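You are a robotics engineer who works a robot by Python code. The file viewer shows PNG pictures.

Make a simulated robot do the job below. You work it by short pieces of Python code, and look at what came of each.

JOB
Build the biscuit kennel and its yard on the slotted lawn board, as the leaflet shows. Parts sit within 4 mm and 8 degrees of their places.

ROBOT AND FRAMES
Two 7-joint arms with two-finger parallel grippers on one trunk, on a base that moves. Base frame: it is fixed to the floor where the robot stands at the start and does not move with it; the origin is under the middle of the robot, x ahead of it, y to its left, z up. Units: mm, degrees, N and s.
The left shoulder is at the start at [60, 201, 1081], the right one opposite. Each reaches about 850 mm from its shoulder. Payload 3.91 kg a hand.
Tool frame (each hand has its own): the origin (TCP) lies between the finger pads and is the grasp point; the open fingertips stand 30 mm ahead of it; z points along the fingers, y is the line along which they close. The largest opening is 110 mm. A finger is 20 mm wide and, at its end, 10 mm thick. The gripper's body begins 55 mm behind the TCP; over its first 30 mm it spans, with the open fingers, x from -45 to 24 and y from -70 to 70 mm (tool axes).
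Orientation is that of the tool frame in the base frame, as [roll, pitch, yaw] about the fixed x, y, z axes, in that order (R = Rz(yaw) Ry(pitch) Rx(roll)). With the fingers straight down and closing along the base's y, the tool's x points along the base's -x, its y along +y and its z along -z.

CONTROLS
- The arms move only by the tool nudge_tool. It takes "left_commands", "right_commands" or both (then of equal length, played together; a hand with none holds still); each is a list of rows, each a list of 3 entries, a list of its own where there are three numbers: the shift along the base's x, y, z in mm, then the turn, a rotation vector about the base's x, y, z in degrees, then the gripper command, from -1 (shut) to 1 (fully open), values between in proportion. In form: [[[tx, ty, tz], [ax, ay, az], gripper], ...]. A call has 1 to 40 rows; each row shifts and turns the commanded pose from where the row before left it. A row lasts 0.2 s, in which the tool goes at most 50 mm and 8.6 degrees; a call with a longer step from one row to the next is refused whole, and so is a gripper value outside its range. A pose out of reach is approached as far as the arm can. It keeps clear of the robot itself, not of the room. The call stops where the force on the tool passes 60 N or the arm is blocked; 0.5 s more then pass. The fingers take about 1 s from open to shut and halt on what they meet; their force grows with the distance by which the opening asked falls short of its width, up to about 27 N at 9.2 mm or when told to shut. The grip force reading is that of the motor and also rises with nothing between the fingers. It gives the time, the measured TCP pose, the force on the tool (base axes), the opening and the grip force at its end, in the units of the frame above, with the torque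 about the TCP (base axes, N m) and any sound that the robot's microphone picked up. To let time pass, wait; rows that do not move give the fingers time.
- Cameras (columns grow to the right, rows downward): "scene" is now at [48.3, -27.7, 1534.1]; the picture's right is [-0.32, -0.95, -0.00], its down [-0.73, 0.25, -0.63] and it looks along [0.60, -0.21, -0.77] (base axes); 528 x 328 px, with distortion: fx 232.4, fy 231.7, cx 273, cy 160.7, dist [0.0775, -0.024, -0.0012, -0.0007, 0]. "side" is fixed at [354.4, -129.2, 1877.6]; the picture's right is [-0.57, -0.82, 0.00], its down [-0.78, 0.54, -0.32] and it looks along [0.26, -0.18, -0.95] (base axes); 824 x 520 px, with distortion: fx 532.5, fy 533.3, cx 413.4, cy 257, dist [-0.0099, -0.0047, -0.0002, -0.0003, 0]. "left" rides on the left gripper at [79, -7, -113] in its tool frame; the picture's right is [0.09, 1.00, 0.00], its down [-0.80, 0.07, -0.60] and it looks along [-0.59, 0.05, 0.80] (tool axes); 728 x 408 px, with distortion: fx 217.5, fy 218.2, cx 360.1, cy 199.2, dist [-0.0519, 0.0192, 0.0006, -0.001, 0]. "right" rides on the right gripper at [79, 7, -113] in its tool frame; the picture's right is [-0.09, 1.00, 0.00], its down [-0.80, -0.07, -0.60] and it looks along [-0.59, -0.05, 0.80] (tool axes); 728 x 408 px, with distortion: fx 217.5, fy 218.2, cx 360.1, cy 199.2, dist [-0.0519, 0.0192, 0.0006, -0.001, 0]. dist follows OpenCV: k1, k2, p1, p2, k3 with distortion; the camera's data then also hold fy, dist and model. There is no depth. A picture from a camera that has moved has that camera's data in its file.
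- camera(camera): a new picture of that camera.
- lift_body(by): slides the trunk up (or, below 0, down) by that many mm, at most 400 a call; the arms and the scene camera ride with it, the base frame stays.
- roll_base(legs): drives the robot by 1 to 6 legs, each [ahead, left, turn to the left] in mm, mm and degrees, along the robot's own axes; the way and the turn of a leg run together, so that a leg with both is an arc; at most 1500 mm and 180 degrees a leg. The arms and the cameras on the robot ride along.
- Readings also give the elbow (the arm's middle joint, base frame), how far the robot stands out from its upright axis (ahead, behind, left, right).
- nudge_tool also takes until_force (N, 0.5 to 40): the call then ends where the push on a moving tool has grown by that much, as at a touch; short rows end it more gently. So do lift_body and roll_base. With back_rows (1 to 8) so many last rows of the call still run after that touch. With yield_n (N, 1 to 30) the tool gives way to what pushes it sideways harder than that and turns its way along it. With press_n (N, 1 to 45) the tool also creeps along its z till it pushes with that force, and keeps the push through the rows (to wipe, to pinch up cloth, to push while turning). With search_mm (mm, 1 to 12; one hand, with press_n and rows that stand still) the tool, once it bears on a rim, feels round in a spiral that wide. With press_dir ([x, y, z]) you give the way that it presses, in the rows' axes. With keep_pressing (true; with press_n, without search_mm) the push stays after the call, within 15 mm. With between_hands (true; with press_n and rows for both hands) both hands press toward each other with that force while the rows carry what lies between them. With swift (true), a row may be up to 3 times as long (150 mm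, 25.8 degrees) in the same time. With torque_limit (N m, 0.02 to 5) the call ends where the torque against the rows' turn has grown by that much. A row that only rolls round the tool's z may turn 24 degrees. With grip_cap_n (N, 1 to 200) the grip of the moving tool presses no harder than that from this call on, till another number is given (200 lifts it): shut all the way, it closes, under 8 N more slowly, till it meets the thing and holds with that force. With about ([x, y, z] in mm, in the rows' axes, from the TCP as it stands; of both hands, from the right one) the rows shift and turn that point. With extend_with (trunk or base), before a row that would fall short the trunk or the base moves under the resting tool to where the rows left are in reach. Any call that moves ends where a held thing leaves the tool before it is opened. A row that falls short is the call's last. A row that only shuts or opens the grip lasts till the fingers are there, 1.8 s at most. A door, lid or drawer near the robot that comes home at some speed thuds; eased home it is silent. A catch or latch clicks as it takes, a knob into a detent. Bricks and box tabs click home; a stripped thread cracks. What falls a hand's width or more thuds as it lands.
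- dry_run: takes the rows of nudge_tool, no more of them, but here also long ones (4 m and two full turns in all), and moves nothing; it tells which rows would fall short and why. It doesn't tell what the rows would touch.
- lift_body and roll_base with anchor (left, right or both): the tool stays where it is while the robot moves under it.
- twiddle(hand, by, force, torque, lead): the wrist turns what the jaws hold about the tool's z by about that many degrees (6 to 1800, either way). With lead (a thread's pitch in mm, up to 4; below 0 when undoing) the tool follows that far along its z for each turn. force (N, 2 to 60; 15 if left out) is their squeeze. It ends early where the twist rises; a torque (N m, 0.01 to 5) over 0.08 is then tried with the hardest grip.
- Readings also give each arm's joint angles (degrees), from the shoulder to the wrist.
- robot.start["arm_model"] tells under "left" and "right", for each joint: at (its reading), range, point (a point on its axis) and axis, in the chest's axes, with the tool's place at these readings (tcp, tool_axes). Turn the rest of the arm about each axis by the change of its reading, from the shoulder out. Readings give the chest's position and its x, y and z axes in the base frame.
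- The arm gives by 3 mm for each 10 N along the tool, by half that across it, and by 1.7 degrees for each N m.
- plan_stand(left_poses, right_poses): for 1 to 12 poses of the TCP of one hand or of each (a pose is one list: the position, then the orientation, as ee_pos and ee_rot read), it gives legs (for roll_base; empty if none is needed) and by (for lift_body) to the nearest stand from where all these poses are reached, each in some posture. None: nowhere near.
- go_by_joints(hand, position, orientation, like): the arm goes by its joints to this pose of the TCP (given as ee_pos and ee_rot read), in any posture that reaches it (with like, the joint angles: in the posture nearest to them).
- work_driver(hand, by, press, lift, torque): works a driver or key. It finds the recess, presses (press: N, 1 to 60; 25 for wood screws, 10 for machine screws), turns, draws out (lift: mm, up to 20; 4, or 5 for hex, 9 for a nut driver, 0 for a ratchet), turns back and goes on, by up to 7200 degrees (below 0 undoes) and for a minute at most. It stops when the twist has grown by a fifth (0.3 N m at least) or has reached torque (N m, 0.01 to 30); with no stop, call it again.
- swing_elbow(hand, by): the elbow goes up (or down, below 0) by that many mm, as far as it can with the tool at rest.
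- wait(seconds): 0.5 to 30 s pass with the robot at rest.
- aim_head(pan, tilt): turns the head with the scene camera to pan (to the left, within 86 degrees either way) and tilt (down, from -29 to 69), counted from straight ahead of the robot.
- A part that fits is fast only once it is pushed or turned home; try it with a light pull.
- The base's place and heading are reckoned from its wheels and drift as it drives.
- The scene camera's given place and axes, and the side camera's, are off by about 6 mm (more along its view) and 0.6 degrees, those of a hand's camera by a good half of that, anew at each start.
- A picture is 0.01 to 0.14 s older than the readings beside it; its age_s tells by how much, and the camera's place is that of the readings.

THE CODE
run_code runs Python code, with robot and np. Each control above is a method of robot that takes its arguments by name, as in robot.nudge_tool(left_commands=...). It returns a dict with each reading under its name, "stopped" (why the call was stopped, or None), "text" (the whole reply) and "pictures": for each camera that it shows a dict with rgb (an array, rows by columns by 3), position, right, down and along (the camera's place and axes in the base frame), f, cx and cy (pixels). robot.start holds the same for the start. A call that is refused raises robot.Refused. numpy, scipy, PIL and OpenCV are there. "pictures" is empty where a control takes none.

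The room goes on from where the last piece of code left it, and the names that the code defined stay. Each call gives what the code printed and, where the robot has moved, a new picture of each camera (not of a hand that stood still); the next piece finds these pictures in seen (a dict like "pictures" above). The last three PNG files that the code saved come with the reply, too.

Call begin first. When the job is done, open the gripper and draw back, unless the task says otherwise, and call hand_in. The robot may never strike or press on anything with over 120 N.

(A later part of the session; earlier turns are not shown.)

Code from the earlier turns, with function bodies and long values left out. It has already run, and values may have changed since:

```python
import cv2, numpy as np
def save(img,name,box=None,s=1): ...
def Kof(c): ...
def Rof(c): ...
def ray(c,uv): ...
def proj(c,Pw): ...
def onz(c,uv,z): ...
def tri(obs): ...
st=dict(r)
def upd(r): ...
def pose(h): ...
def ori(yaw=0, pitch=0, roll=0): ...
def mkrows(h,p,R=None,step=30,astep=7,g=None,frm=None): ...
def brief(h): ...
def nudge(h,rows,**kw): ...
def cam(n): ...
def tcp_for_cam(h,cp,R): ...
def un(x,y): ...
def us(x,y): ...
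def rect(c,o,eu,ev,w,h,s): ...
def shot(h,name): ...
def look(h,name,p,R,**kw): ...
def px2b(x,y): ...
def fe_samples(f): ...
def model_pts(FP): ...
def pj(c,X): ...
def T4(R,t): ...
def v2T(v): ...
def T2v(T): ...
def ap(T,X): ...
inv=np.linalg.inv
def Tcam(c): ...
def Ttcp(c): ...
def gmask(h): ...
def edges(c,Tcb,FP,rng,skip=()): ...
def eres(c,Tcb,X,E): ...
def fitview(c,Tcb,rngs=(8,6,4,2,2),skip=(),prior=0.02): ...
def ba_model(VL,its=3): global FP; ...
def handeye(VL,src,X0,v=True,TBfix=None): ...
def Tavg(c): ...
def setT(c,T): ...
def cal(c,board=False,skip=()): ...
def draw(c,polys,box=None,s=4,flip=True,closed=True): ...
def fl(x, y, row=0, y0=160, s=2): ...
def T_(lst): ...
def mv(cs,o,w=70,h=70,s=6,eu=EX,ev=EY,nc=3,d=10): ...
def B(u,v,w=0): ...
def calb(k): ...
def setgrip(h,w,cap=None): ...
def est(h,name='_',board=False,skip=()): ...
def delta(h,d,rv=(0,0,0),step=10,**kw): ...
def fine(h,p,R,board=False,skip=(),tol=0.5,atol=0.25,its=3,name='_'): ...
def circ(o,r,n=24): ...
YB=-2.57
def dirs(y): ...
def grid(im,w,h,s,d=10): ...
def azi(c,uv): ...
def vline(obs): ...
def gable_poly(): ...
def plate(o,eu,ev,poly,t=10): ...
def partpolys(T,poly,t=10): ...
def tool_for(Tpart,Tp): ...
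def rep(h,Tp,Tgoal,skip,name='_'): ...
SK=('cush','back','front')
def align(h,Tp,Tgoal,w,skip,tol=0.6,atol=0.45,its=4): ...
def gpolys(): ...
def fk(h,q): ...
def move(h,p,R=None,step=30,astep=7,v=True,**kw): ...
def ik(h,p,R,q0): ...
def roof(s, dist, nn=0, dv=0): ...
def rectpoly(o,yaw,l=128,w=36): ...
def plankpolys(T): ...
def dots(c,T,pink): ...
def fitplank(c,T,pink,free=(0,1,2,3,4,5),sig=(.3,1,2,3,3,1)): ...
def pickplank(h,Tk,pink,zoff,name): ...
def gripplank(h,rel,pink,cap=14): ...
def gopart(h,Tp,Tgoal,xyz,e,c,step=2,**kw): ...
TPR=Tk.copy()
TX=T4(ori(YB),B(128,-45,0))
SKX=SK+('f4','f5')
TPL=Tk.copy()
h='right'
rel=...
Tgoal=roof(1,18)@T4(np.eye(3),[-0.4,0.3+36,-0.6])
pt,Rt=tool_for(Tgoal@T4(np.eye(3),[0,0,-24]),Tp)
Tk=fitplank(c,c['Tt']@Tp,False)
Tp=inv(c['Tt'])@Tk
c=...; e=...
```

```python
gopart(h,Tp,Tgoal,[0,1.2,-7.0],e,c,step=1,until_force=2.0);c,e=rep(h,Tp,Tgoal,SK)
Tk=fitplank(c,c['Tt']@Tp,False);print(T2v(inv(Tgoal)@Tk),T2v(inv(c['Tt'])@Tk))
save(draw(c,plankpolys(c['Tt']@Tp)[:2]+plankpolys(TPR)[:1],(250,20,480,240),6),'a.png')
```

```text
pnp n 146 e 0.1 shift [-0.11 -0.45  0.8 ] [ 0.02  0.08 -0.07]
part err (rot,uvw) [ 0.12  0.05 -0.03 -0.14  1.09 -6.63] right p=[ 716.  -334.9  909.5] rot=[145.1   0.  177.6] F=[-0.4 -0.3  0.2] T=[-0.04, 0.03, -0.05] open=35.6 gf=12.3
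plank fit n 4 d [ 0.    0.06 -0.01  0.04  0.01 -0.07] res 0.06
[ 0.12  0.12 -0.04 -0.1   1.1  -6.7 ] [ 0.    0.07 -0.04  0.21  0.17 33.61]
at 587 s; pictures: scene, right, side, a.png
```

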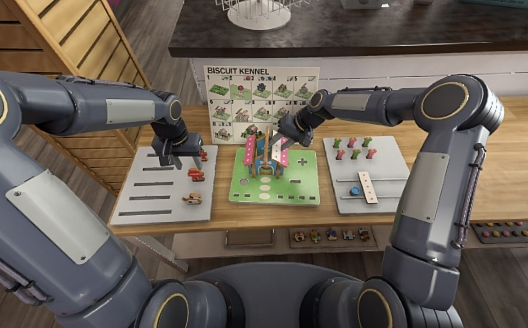

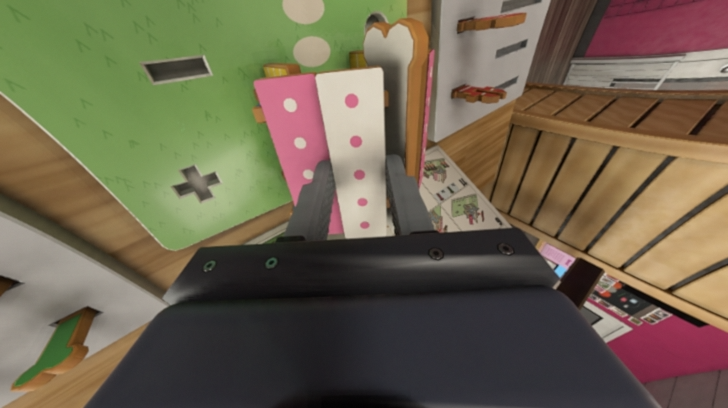

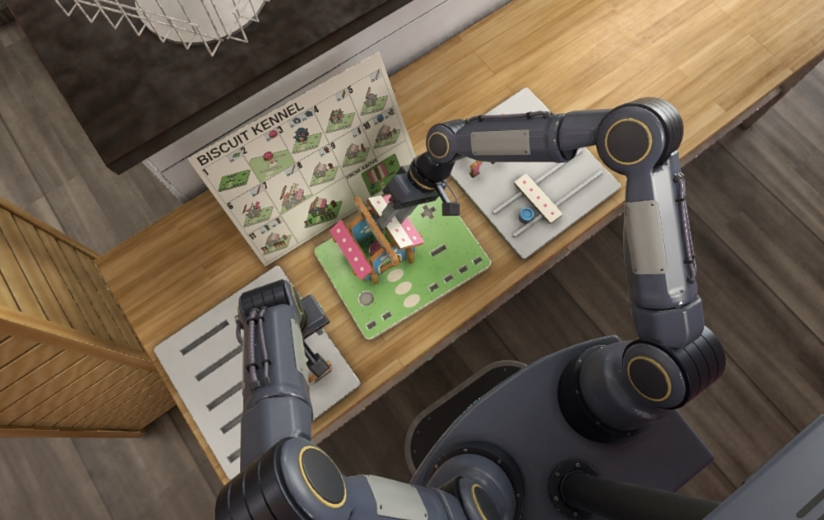

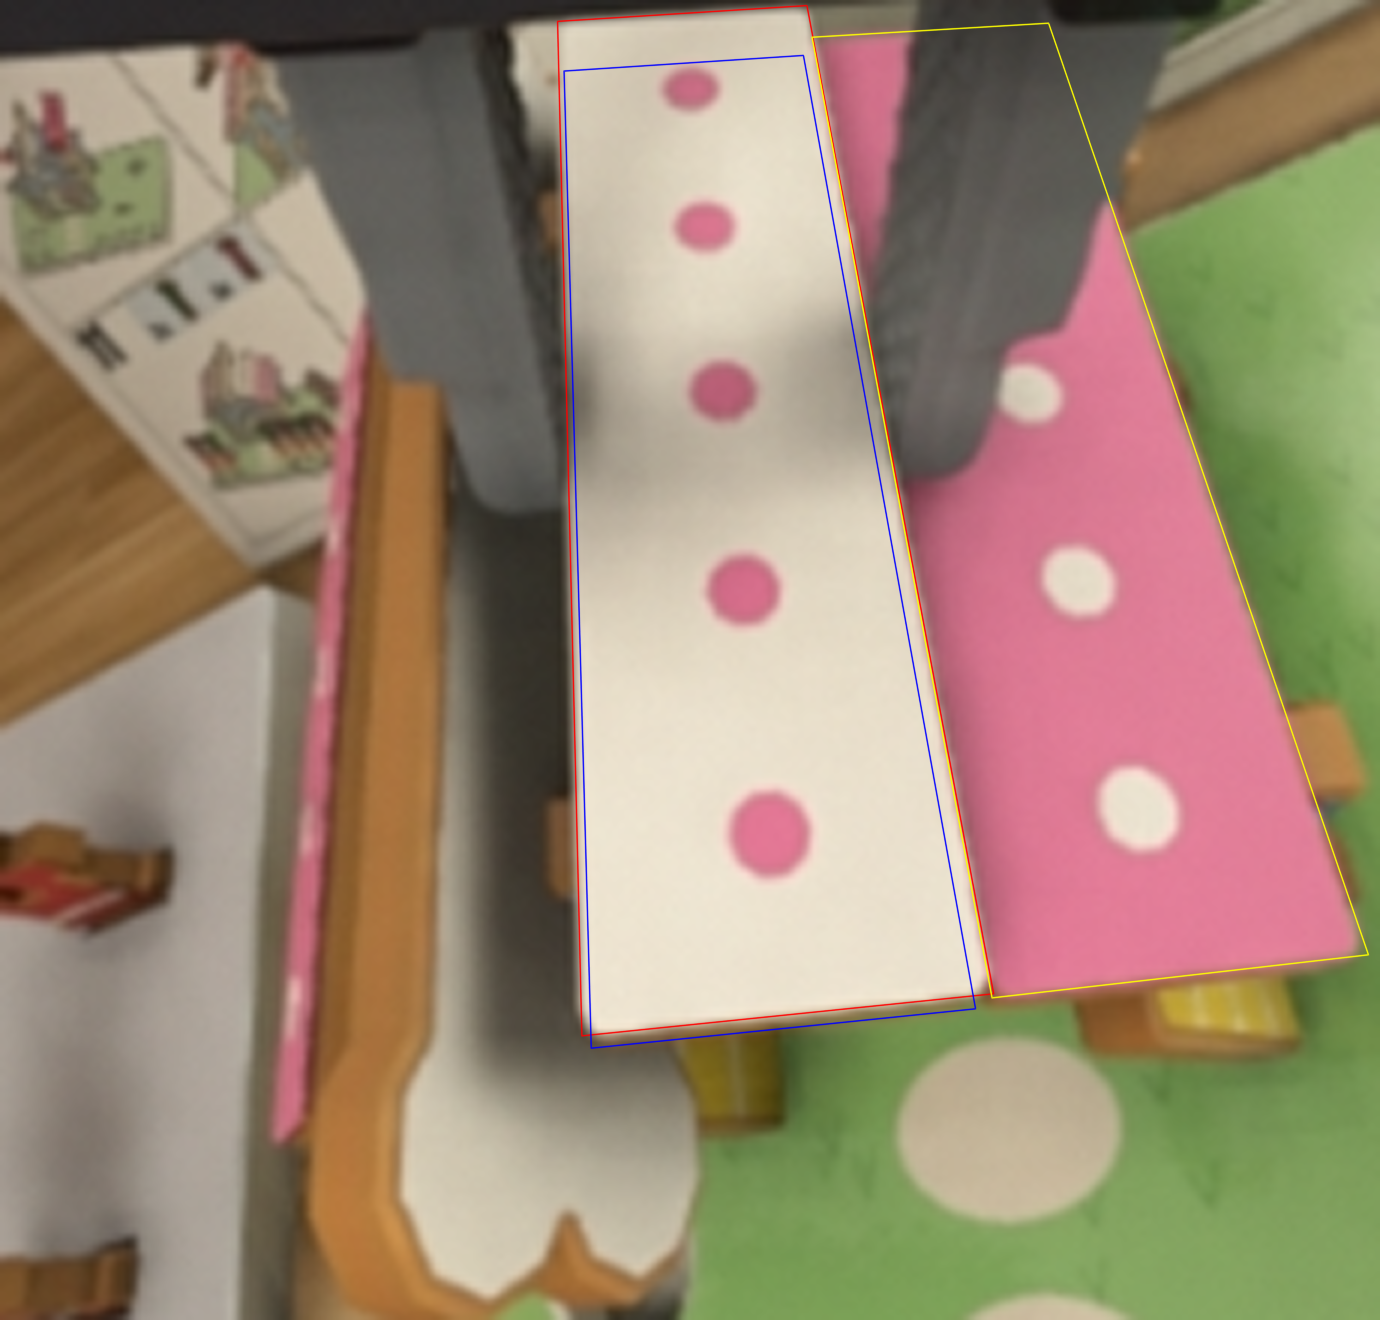

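```python
r=setgrip(h,39.8);print(r['text'][-300:]);print(brief(h))
delta(h,-Tgoal[:3,2]*40,step=6)
setgrip(h,110)
c=est(h,'wr',True,SK);Tk=fitplank(c,Tgoal,False);print('white',T2v(inv(roof(1,54))@Tk));TWR=Tk.copy()
TPR=fitplank(c,TPR,True);print('pink',T2v(inv(roof(1,18))@TPR))
save(draw(c,plankpolys(Tk)[:1]+plankpolys(TPR)[:1],(250,20,480,240),6),'a.png')
```

```text
f: [200.0, -220.0]
trunk travel left (down, up): [-524.0, 66.0]
robot x, y, heading: [159.0, -303.6, -0.4]
stands out: [602.0, 287.0, 368.0, 368.0]
chest position: [161.1, -304.6, 1080.0]
chest axes: [[1.0, -0.0044, -0.0023], [0.0044, 1.0, -0.0002], [0.0023, 0.0002, 1.0]]
head pan, tilt: [0.0, 55.0]
right p=[ 715.4 -335.7  911.8] rot=[144.9  -0.1 177.4] F=[-0.3 -0.4  0. ] T=[-0.02, -0.02, 0.01] open=39.3 gf=0.0
pnp n 143 e 0.15 shift [-0.18 -0.52  1.21] [ 0.   -0.09 -0.03]
plank fit n 5 d [-0.   -0.01 -0.04  0.08 -0.04  0.04] res 0.06
white [-0.   -0.01 -0.04 -0.32  0.26 -0.56]
plank fit n 5 d [-0.   -0.22 -0.08  0.16 -0.05 -0.05] res 0.03
pink [-0.03 -0.09 -0.06 -0.75  0.23 -0.67]
at 591 s; pictures: scene, right, side, a.png
```

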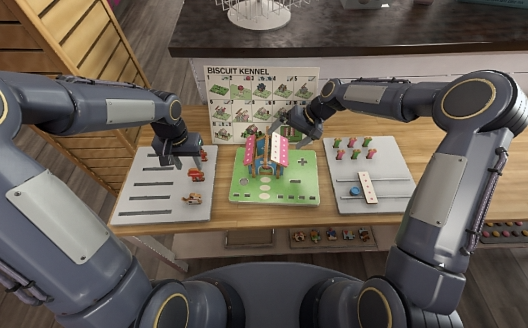

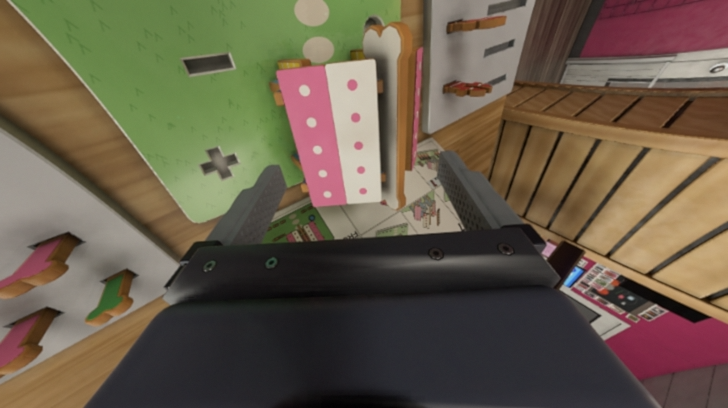

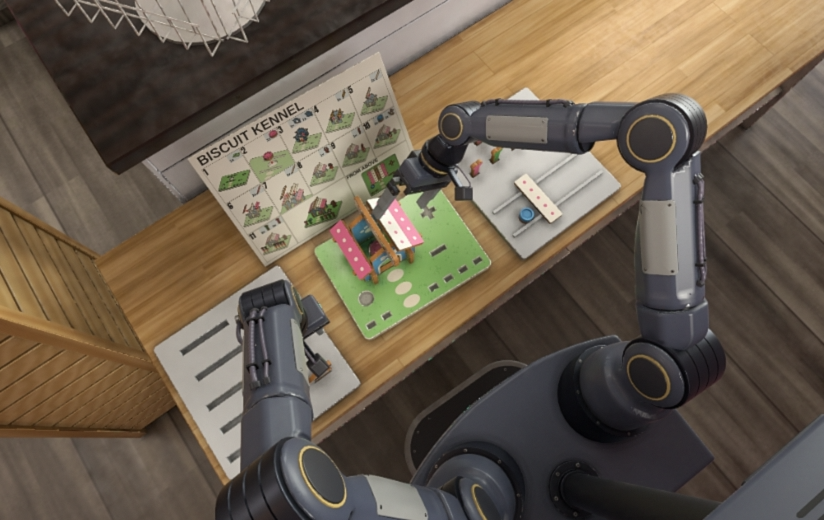

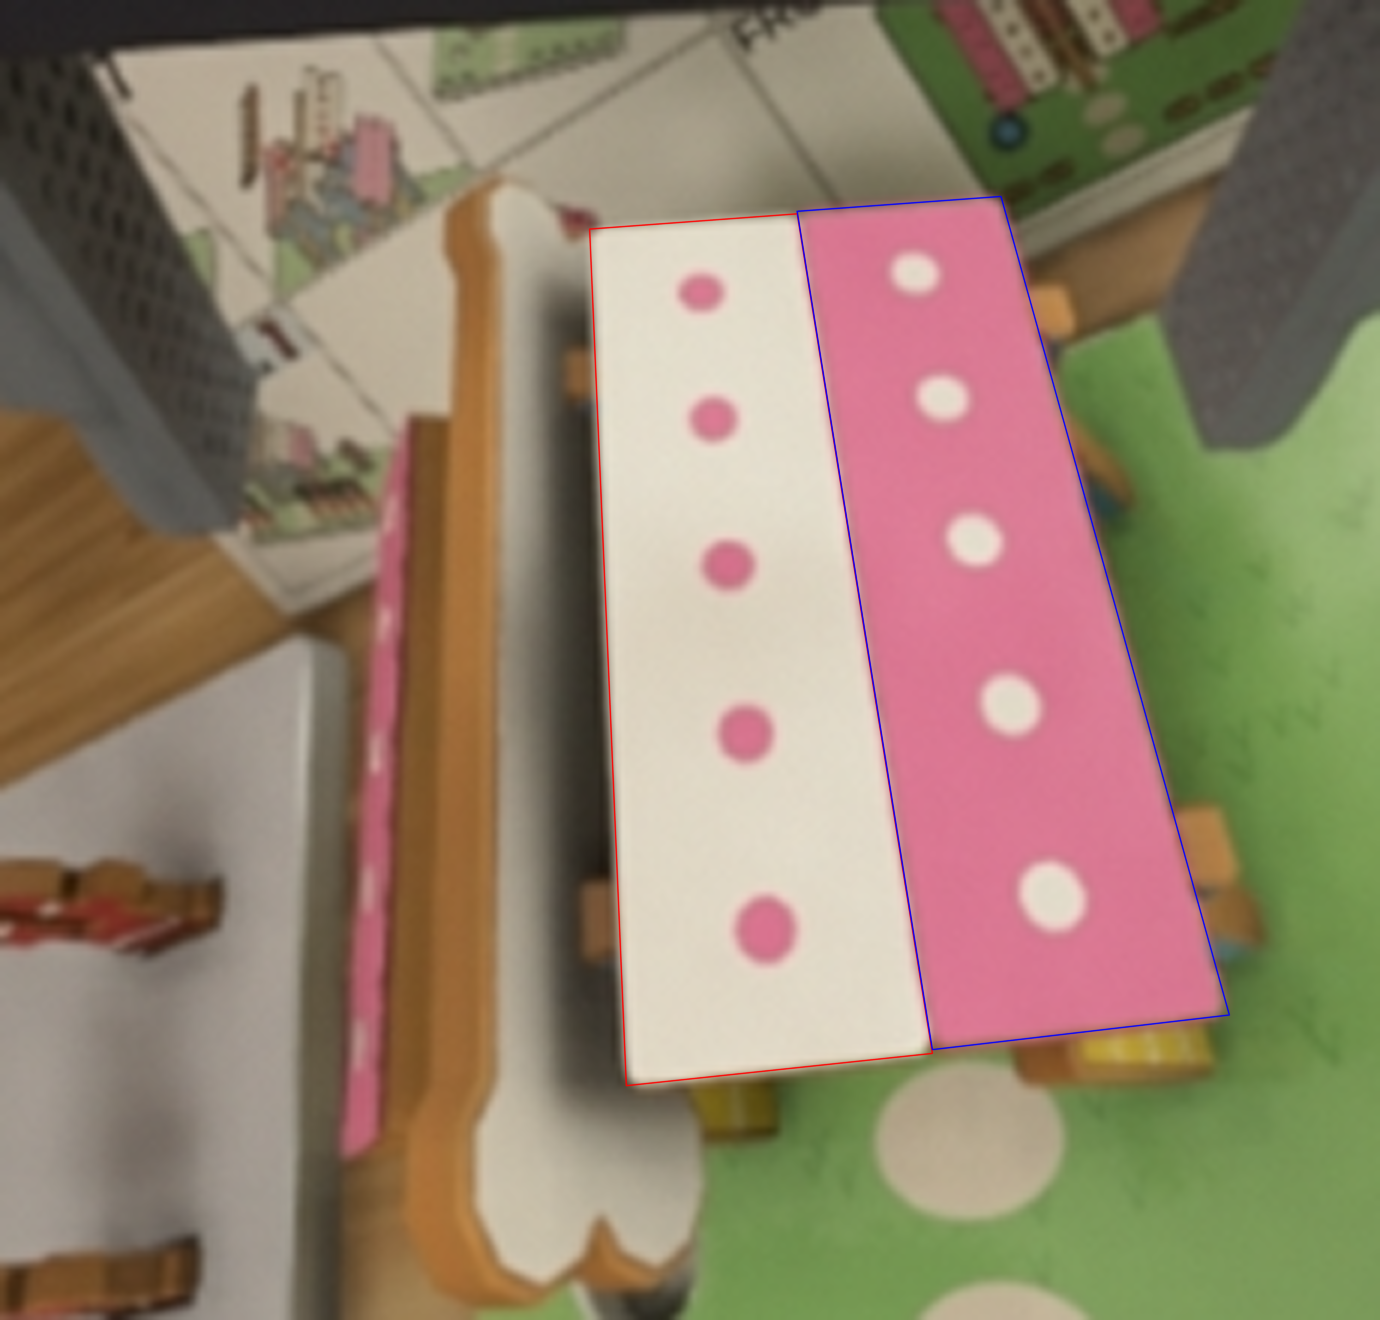

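```python
move(h,[690,-480,960],ori(YB,0,15),step=20)
setgrip(h,46)
Tk=T4(ori(2.2),[613.7,-647.9,775.5])
move(h,Tk[:3,3]+[11,0,110],ori(2.2));move(h,Tk[:3,3]+[11,0,55],ori(2.2),step=12)
c=est(h);Tk=fitplank(c,Tk,False);d=ap(Tk,[-11,0,-31])-c['Tt'][:3,3]
delta(h,d,step=3,until_force=3)
c=est(h);Tk=fitplank(c,Tk,False);rel=T2v(inv(c['Tt'])@Tk);print(rel,brief(h))
assert abs(rel[5]-31)<2.2
c,Tp=gripplank(h,rel,False)
delta(h,[0,0,40],step=12)
pt,Rt=tool_for(TX,Tp)
move(h,pt+[0,0,90],Rt,step=20);move(h,pt+[0,0,8],Rt,step=10)
c,e=rep(h,Tp,TX,SKX)
gopart(h,Tp,TX,[0,0,1.5],e,c,step=1,until_force=2.5);c,e=rep(h,Tp,TX,SKX)
setgrip(h,52);delta(h,[0,0,80],step=12)
c=est(h,'_',True,SKX);Tk=fitplank(c,TX,False);print(T2v(inv(TX)@Tk))
```

```text
right p=[ 688.8 -478.3  960.8] rot=[164.9   0.2 177.5] F=[ 0.5 -0.2  0.1] T=[-0.01, 0.01, 0.01] open=109.7 gf=0.0 err [-1.2  1.7  0.8]
right p=[ 623.5 -648.8  886. ] rot=[ 179.7    0.1 -178.3] F=[0.  0.8 0.5] T=[0.04, -0.02, 0.01] open=46.0 gf=0.0 err [-1.2 -0.9  0.5]
right p=[ 625.2 -647.2  830. ] rot=[-179.7   -0.2 -177.7] F=[0.4 0.1 0.5] T=[0.0, -0.02, 0.01] open=46.0 gf=0.2 err [ 0.5  0.7 -0.5]
plank fit n 5 d [-0.   -0.09 -0.09  0.2  -0.17  0.34] res 0.03
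plank fit n 5 d [ 0.   -0.01  0.03 -0.84  0.96  0.44] res 0.045
[-0.38 -0.16  0.15 11.44 -0.14 31.15] right p=[ 626.2 -646.2  805.4] rot=[-179.6    0.  -177.6] F=[ 0.5  0.1 -0.3] T=[0.0, 0.01, 0.02] open=46.0 gf=0.1
right p=[ 624.3 -648.1  807.5] rot=[-179.7    0.2 -177.6] F=[0.3 0.3 0.7] T=[-0.01, 0.0, -0.05] open=35.7 gf=12.4
plank fit n 5 d [ 0.   -0.22  0.13 -0.29  0.17 -0.53] res 0.045
in hand [ 0.   -0.22  0.13 11.14  0.17 30.62] right p=[ 623.4 -649.5  848.4] rot=[-179.7    0.3 -177.6] F=[-0.1  0.3 -0.7] T=[0.03, 0.01, 0.0] open=35.7 gf=13.0
right p=[ 635.8 -445.9  893.5] rot=[-179.9   -0.6  177.8] F=[ 0.3 -0.7 -0.2] T=[0.02, 0.02, -0.06] open=35.7 gf=13.2 err [-0.25 -0.2   1.58]
right p=[ 636.2 -443.3  811.5] rot=[180.   -0.2 177.5] F=[-0.4  0.4 -0.4] T=[-0.02, 0.0, -0.04] open=35.7 gf=12.8 err [0.15 2.4  1.58]
pnp n 183 e 0.15 shift [ 0.36 -0.6   0.08] [-0.18 -0.09 -0.07]
part err (rot,uvw) [ 0.15 -0.13  0.2  -0.35  1.26 -9.63] right p=[ 636.1 -443.2  811.7] rot=[180.   -0.2 177.5] F=[ 0.   0.4 -0.9] T=[0.0, -0.01, 0.04] open=35.7 gf=12.6
STOPPED: stopped in row 11 (right hand): the force on the tool changed by as much as was asked; the commanded pose now lies on the row's line, as far along as the tool got
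pnp n 165 e 0.15 shift [ 0.66 -0.17  0.29] [-0.12 -0.04 -0.07]
part err (rot,uvw) [ 0.12 -0.06  0.2   0.52 -0.84 -0.59] right p=[ 635.8 -446.6  802.2] rot=[180.   -0.2 177.5] F=[0.3 0.4 0.1] T=[0.04, 0.03, 0.04] open=35.7 gf=12.7
pnp n 301 e 0.13 shift [ 1.12  0.38 -0.  ] [-0.02 -0.12 -0.01]
plank fit n 5 d [-0.    0.    0.18  0.52 -1.53  0.05] res 0.06
[-0.    0.    0.18  0.52 -1.53  0.05]
at 620 s; pictures: scene, right, side
```

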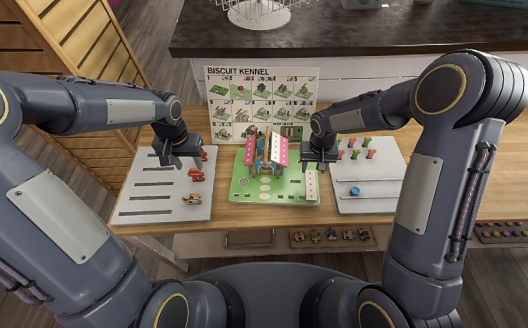

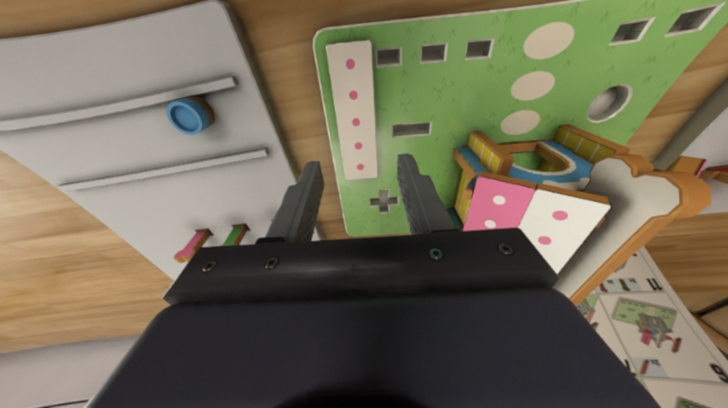

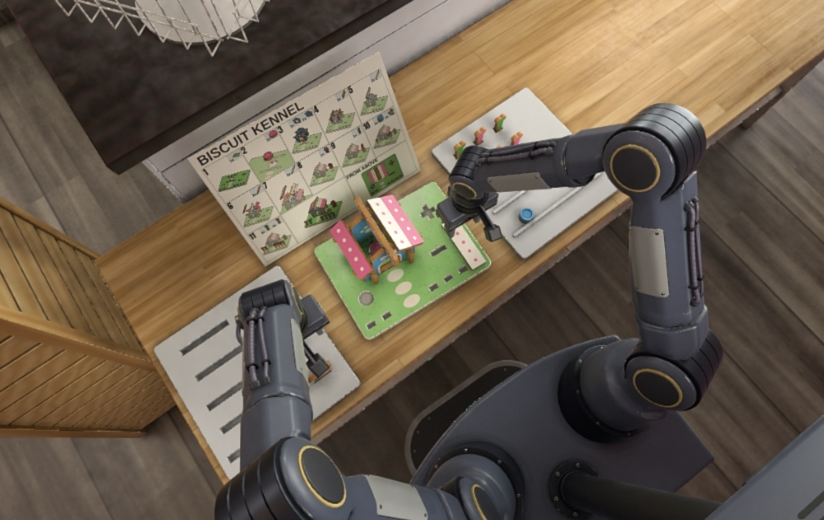

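```python
move('right',[620,-700,930],ori(0))
h='left';setgrip(h,50)
move(h,[600,-200,980],ori(YB));move(h,[620,-445,975],ori(YB));move(h,Tk[:3,3]+[0,0,70],ori(YB),step=12);print(st['left_joint angles'])
c,Tk,rel=pickplank(h,Tk,False,35,'w1')
for i in range(3):
    if abs(rel[5]-34.6)<0.5 and abs(rel[3])<2: break
    delta(h,c['Tt'][:3,:3]@np.array([rel[3],rel[4],rel[5]-34.6]));c=est(h);Tk=fitplank(c,Tk,False);rel=T2v(inv(c['Tt'])@Tk);print(rel)
c,Tp=gripplank(h,rel,False)
assert 32.5<Tp[2,3]<36
move(h,[624,-445,988],ori(YB),step=15)
Tgoal=roof(-1,18)@T4(np.eye(3),[-0.4,0.55-36,-1.1])
move(h,[680,-200,988],ori(YB,0,-10),step=15)
pt,Rt=tool_for(Tgoal@T4(np.eye(3),[0,0,-70]),Tp)
move(h,pt,Rt,step=15,astep=4)
pt,Rt=tool_for(Tgoal@T4(np.eye(3),[0,0,-24]),Tp)
move(h,pt,Rt,step=8);print(st['left_joint angles'])
c=est(h,'_',True,SK);Tk=fitplank(c,c['Tt']@Tp,False);Tp=inv(c['Tt'])@Tk;print(T2v(Tp),T2v(inv(Tgoal)@Tk))
c,e=rep(h,Tp,Tgoal,SK)
for i in range(4):
    gopart(h,Tp,Tgoal,[0,-1.3,-13],e,c,until_force=2.5);c,e=rep(h,Tp,Tgoal,SK)
    if abs(e[4]+1.3)<.6 and abs(e[3])<1.2: break
save(draw(c,plankpolys(c['Tt']@Tp)[:2]+plankpolys(TPL)[:1],(250,20,480,240),6),'a.png')
```

```text
right p=[ 622.1 -700.5  930.1] rot=[179.8   0.  179.9] F=[0.1 0.  0. ] T=[0.02, 0.04, 0.01] open=52.2 gf=0.2 err [ 2.1 -0.5  0.1]
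left p=[ 600.7 -200.4  979.2] rot=[-180.     0.1  177.5] F=[-0.6 -0.4  0. ] T=[0.02, -0.02, -0.01] open=49.8 gf=0.1 err [ 0.7 -0.4 -0.8]
left p=[ 618.  -444.4  975.4] rot=[-179.9    0.1  177.5] F=[ 0.4 -0.4 -0.4] T=[0.03, -0.01, -0.01] open=49.8 gf=0.1 err [-2.   0.6  0.4]
left p=[ 624.2 -447.1  841.5] rot=[-179.9    0.   177. ] F=[0.2 0.3 0. ] T=[0.0, -0.01, -0.03] open=49.8 gf=0.0 err [-0.02 -0.54  0.2 ]
[-36.2, 72.5, 2.0, 70.7, -22.9, 51.4, 51.0]
plank fit n 5 d [ 0.    0.07 -0.03  0.32  0.18 -0.44] res 0.045
plank fit n 4 d [ 0.    0.02 -0.   -0.39  0.16  0.43] res 0.075
plank in tool [-0.14 -0.    0.23  0.18 -0.51 33.64] left p=[ 624.5 -446.3  804.1] rot=[-179.8   -0.1  177.5] F=[-0.2 -0.9 -0.6] T=[-0.01, 0.02, -0.03] open=49.8 gf=0.1
plank fit n 4 d [ 0.   -0.19  0.06  0.08  0.08  0.17] res 0.075
[-0.14 -0.18  0.27  0.    0.37 35.05]
left p=[ 625.6 -446.4  806.9] rot=[179.8  -0.4 177.6] F=[-0.1 -0.8 -0.3] T=[-0.01, 0.02, -0.03] open=35.1 gf=13.8
plank fit n 4 d [ 0.   -0.27  0.12 -0.34  0.22  0.3 ] res 0.06
in hand [ 0.   -0.27  0.12 -0.34  0.22 35.35] left p=[ 624.7 -448.1  847.1] rot=[179.8  -0.3 177.6] F=[ 0.1 -0.3 -1.5] T=[-0.04, -0.01, 0.0] open=35.1 gf=12.8
STOPPED: stopped in row 5 (left hand): the held thing left the tool; the commanded pose is now the measured one
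left p=[ 625.8 -446.3  891.9] rot=[179.9  -0.3 177.6] F=[-0.2 -0.2  1.2] T=[0.02, -0.04, 0.01] open=22.0 gf=0.2 err [  1.8  -1.3 -96.1]
Traceback (most recent call last):
  File "code71", line 11, in <module>
    move(h,[624,-445,988],ori(YB),step=15)
    ~~~~^^^^^^^^^^^^^^^^^^^^^^^^^^^^^^^^^^
  File "code42", line 8, in move
    if r['stopped'] and 'until_force' not in kw: raise RuntimeError('stopped '+r['text'])
                                                 ^^^^^^^^^^^^^^^^^^^^^^^^^^^^^^^^^^^^^^^^
RuntimeError: stopped t: 640.7
left_ee_pos: [625.8, -446.3, 891.9]
left_ee_rot: [179.9, -0.3, 177.6]
left_wrist_force: [-0.2, -0.2, 1.2]
left_torque: [0.02, -0.04, 0.01]
left_opening: 22.0
left_grasp_force: 0.2
left_joint angles: [-37.5, 67.3, 2.2, 70.6, -21.0, 57.1, 50.2]
left_elbow: [466.2, -237.7, 1268.0]
right_ee_pos: [623.5, -702.0, 927.5]
right_ee_rot: [179.8, 0.0, 179.8]
right_wrist_force: [-0.4, -1.4, 0.0]
right_torque: [0.0, -0.02, -0.01]
right_opening: 52.2
right_grasp_force: 0.0
right_joint angles: [19.7, 31.1, -3.2, 92.3, -21.7, 50.7, -9.6]
right_elbow: [377.4, -660.7, 1332.0]
left joints allow a turn about the tool's z of: [240.0, -160.0]
trunk travel left (down, up): [-524.0, 66.0]
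robot x, y, heading: [159.0, -303.6, -0.4]
stands out: [523.0, 287.0, 297.0, 453.0]
chest position: [161.1, -305.5, 1079.2]
chest axes: [[1.0, -0.0044, -0.0024], [0.0044, 1.0, 0.0015], [0.0024, -0.0016, 1.0]]
head pan, tilt: [0.0, 55.0]
stopped in row 5 (left hand): the held thing left the tool; the commanded pose is now the measured one
at 641 s; pictures: scene, right, left, side
```

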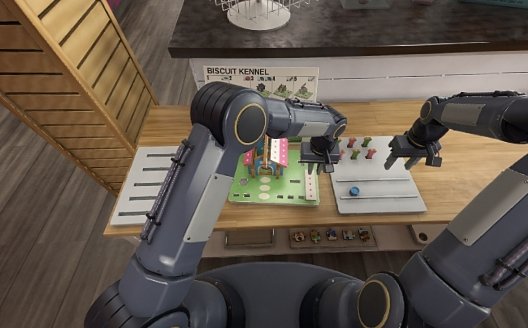

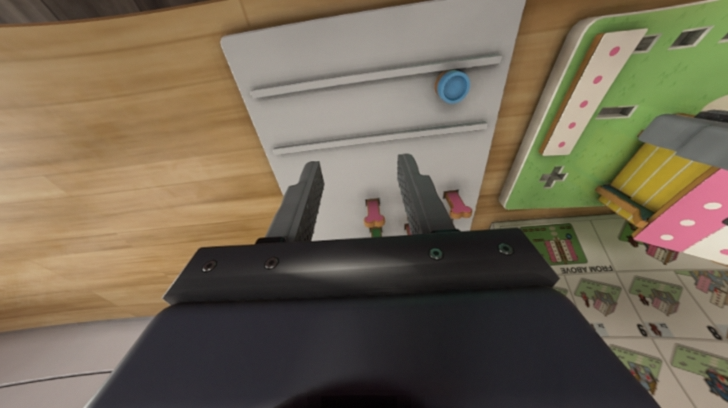

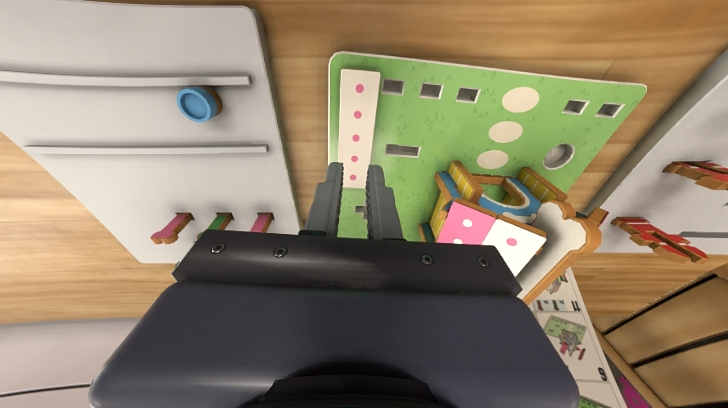

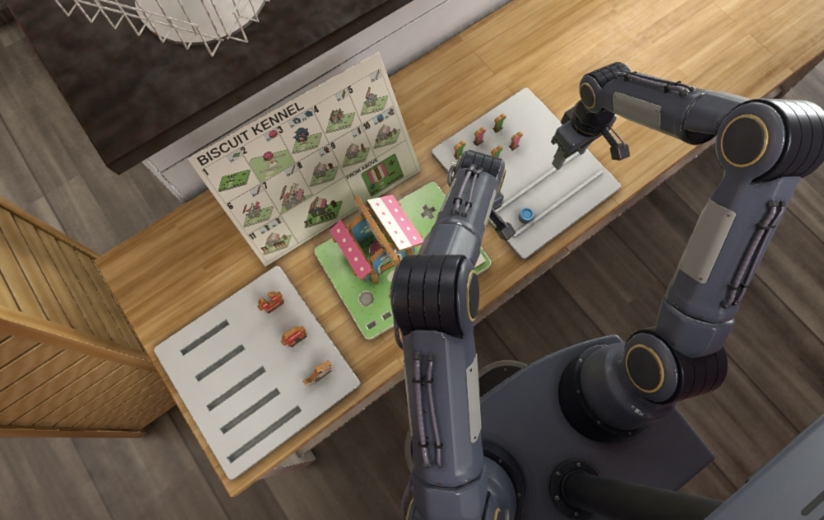

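```python
setgrip(h,52)
c=est(h,'_',True,SKX)
Tk=T4(ori(YB),B(130,-45,0))
save(draw(c,plankpolys(Tk),(300,40,420,210),7),'a.png')
```

```text
pnp n 306 e 0.08 shift [-0.9  -0.9  -0.53] [-0.03 -0.06 -0.08]
at 643 s; pictures: scene, left, side, a.png
```

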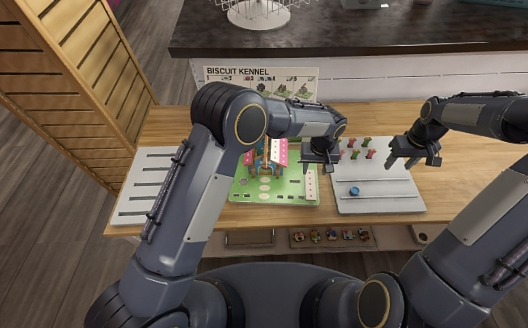

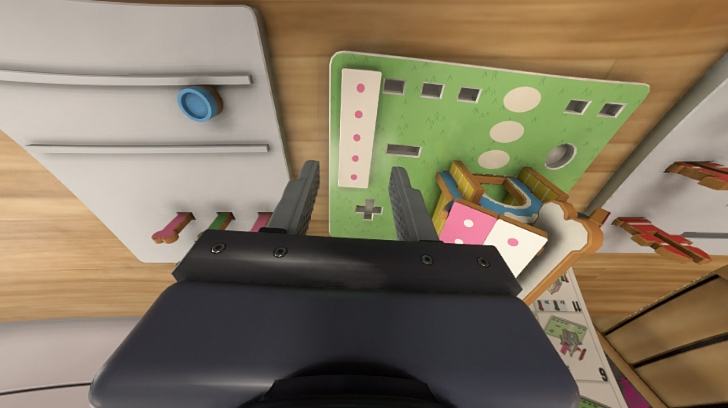

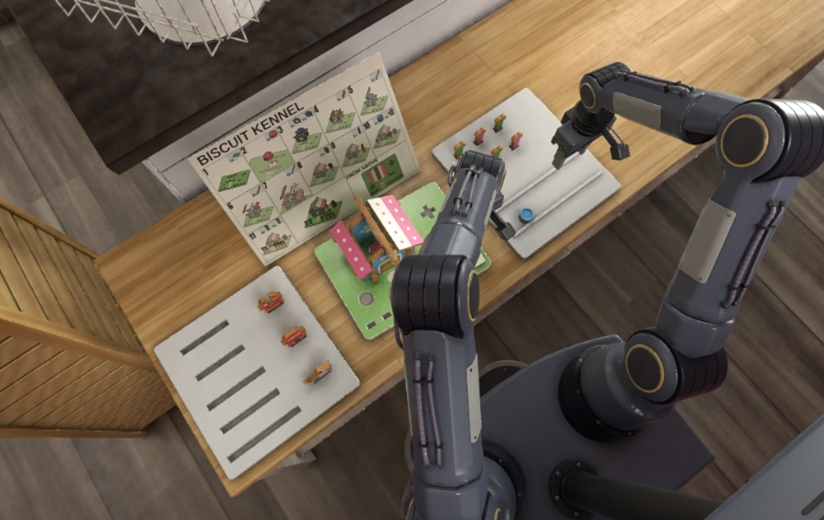

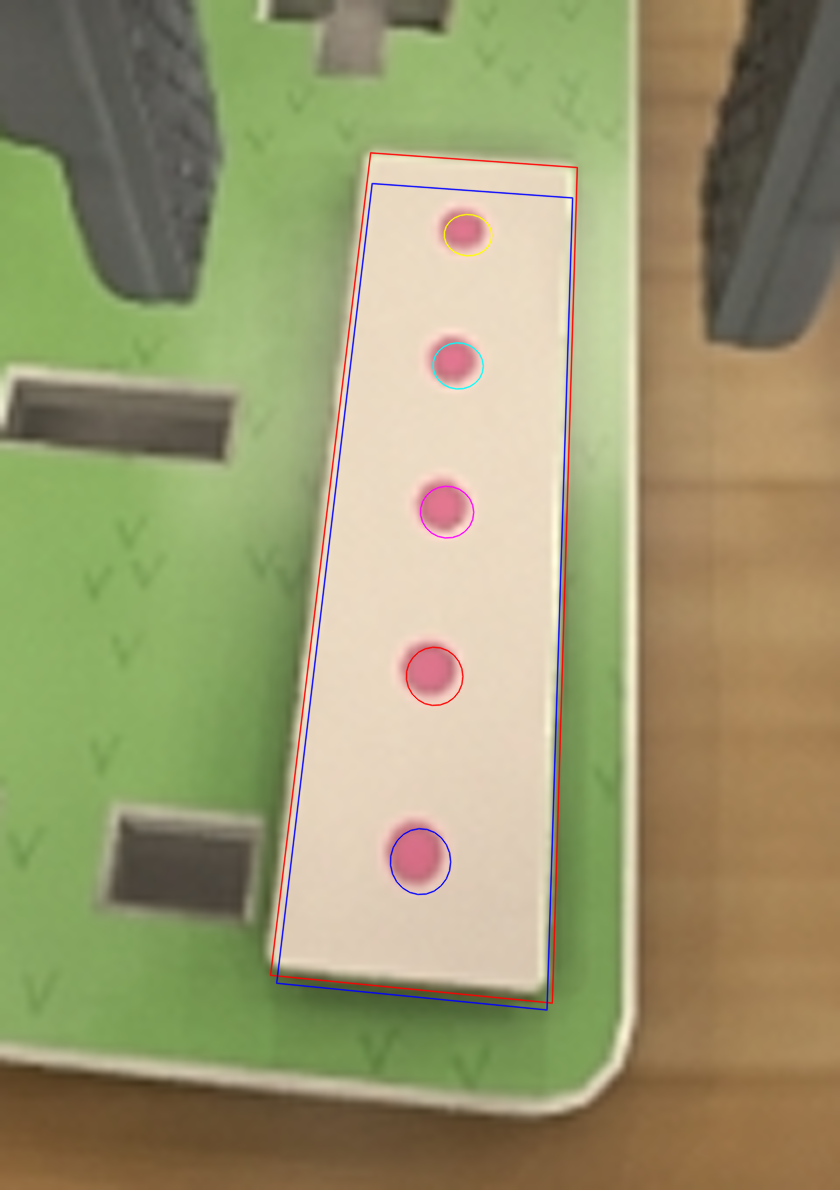

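```python
Tk=fitplank(c,Tk,False)
move(h,Tk[:3,3]+[0,0,60],ori(YB),step=12)
c,Tk,rel=pickplank(h,Tk,False,33.3,'w1')
for i in range(4):
    if abs(rel[5]-32.9)<0.5 and abs(rel[3])<2: break
    delta(h,c['Tt'][:3,:3]@np.array([rel[3],rel[4],rel[5]-32.9]));c=est(h);Tk=fitplank(c,Tk,False);rel=T2v(inv(c['Tt'])@Tk);print(rel)
setgrip(h,0,cap=12);print(brief(h))
delta(h,[0,0,6],step=2)
Tp=v2T([0,0,0,rel[3],0,rel[5]])
for i in range(3):
    c=est(h);Tp=inv(c['Tt'])@fitplank(c,c['Tt']@Tp,False);print(T2v(Tp),st['left_opening'],st['left_grasp_force']);upd(robot.wait(seconds=4))
```

```text
plank fit n 5 d [ 0.   -0.07 -0.11 -0.95  0.89  0.02] res 0.075
left p=[ 626.8 -447.8  830.4] rot=[180.   -0.2 177.6] F=[ 0.7 -0.6 -0.2] T=[0.01, 0.02, 0.02] open=51.5 gf=0.1 err [ 1.09 -1.59 -0.93]
plank fit n 5 d [-0.   -0.13 -0.08 -0.91 -0.1  -0.42] res 0.06
plank fit n 4 d [-0.    0.12  0.    1.18 -0.04  0.22] res 0.06
plank in tool [ 0.03 -0.33 -0.06  0.7  -0.49 33.46] left p=[ 627.1 -446.3  804.4] rot=[180.   -0.2 177.6] F=[-0.2 -0.2 -0.1] T=[-0.05, 0.02, -0.01] open=51.5 gf=0.1
plank fit n 4 d [ 0.    0.18 -0.01 -0.58  0.63  0.27] res 0.045
[-0.03 -0.13 -0.05 -0.69  0.15 32.69]
left p=[ 624.8 -445.2  804.7] rot=[179.7  -0.1 177.5] F=[-0.2 -0.4 -0.5] T=[-0.02, -0.01, 0.01] open=35.6 gf=10.6
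plank fit n 4 d [ 0.    0.13 -0.03  0.13  0.23  0.09] res 0.03
[ 0.    0.13 -0.03 -0.57  0.23 32.78] 35.6 10.6
plank fit n 4 d [ 0.    0.03 -0.01  0.01  0.01 -0.03] res 0.03
[ 0.    0.16 -0.04 -0.55  0.24 32.75] 35.6 10.4
plank fit n 4 d [-0.    0.02  0.    0.01 -0.01 -0.01] res 0.03
[ 0.    0.18 -0.04 -0.54  0.23 32.75] 35.6 10.9
at 666 s; pictures: scene, left, side
```

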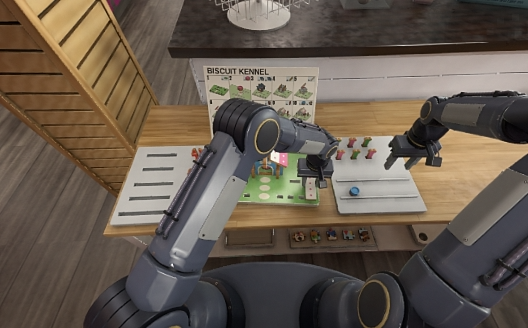

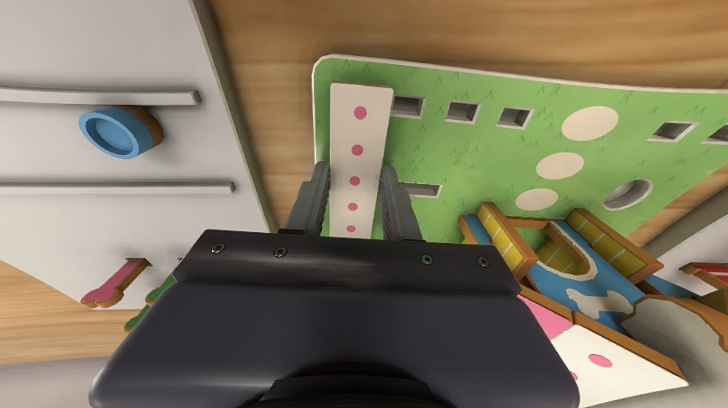

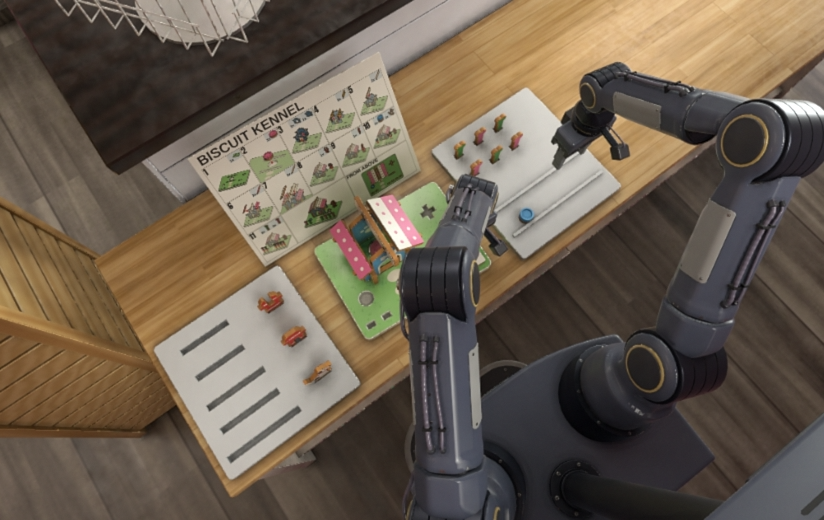

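```python
def chk(h,pink=False):
    global Tp
    c=est(h);Tp=inv(c['Tt'])@fitplank(c,c['Tt']@Tp,pink);print('  in hand',T2v(Tp),st[h+'_opening']);assert Tp[2,3]<34
move(h,[625,-445,828],ori(YB),step=5)
move(h,[555,-445,828],ori(YB),step=10)
move(h,[562,-175,828],ori(YB),step=12);chk(h)
move(h,[600,-165,940],ori(YB,0,-10),step=8,astep=2);chk(h);print(st['left_joint angles'])
Tgoal=roof(-1,18)@T4(np.eye(3),[-0.4,0.55-36,-1.1])
pt,Rt=tool_for(Tgoal@T4(np.eye(3),[0,0,-70]),Tp)
move(h,pt,Rt,step=10,astep=3)
pt,Rt=tool_for(Tgoal@T4(np.eye(3),[0,0,-24]),Tp)
move(h,pt,Rt,step=6);print(st['left_joint angles']);chk(h)
c,e=rep(h,Tp,Tgoal,SK)
for i in range(4):
    gopart(h,Tp,Tgoal,[0,-1.2,-13],e,c,until_force=2.5);c,e=rep(h,Tp,Tgoal,SK)
    if abs(e[4]+1.2)<.5 and abs(e[3])<1.2: break
save(draw(c,plankpolys(c['Tt']@Tp)[:2]+plankpolys(TPL)[:1],(250,20,480,240),6),'a.png')
```

```text
left p=[ 625.4 -444.2  829.8] rot=[-179.8    0.   177.5] F=[ 0.3  0.  -0.7] T=[0.0, 0.0, -0.01] open=35.6 gf=10.6 err [0.4 0.8 1.8]
left p=[ 554.2 -446.   827.6] rot=[-179.7    0.   177. ] F=[-0.2 -0.1  0.2] T=[0.03, 0.01, -0.03] open=35.6 gf=10.1 err [-0.8 -1.  -0.4]
left p=[ 562.4 -173.6  828.6] rot=[-179.9   -0.2  177.5] F=[-0.4 -0.5 -1.4] T=[0.0, 0.01, -0.04] open=35.6 gf=10.6 err [0.4 1.4 0.6]
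plank fit n 4 d [-0.    0.02  0.01  0.02 -0.01 -0.03] res 0.03
  in hand [ 0.    0.2  -0.03 -0.52  0.23 32.72] 35.6
left p=[ 599.7 -165.8  940.1] rot=[-170.2    0.2  177.9] F=[ 0.2 -1.3 -0.5] T=[-0.03, -0.03, 0.03] open=35.6 gf=10.8 err [-0.3 -0.8  0.1]
plank fit n 4 d [ 0.    0.01  0.01  0.02  0.01 -0.03] res 0.015
  in hand [ 0.    0.21 -0.02 -0.51  0.24 32.69] 35.6
[-1.8, 32.1, 6.5, 107.5, -19.9, 43.5, 20.1]
left p=[ 721.6 -200.5  960.8] rot=[-145.2    0.1  177.6] F=[0.6 0.3 0.5] T=[0.02, -0.04, 0.0] open=35.6 gf=11.0 err [ 0.83 -0.24 -0.16]
left p=[ 719.1 -226.8  923.3] rot=[-145.1    0.   177.6] F=[ 0.3  0.2 -1.4] T=[0.01, -0.01, 0.02] open=35.6 gf=10.7 err [-0.49 -0.18  0.02]
[11.0, 52.9, 20.0, 78.8, -1.2, 50.8, 0.3]
plank fit n 4 d [-0.    0.02  0.02  0.01 -0.02  0.  ] res 0.03
  in hand [ 0.    0.23 -0.   -0.5   0.22 32.69] 35.6
pnp n 109 e 0.11 shift [0.22 0.07 0.87] [-0.09  0.01 -0.02]
part err (rot,uvw) [  0.01   0.13  -0.08   0.93  -0.19 -24.85] left p=[ 719.  -226.5  923.6] rot=[-145.1    0.   177.6] F=[ 0.4 -0.2 -1. ] T=[0.0, 0.03, -0.02] open=35.6 gf=10.5
pnp n 107 e 0.1 shift [ 0.45  0.89 -0.04] [ 0.02  0.02 -0.  ]
part err (rot,uvw) [ -0.14   0.25  -0.12   0.54  -1.34 -12.13] left p=[ 718.2 -235.4  914.2] rot=[-145.2   -0.1  177.5] F=[ 0.6 -0.3 -1. ] T=[-0.01, -0.01, 0.02] open=35.6 gf=10.8
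at 687 s; pictures: scene, left, side, a.png
```

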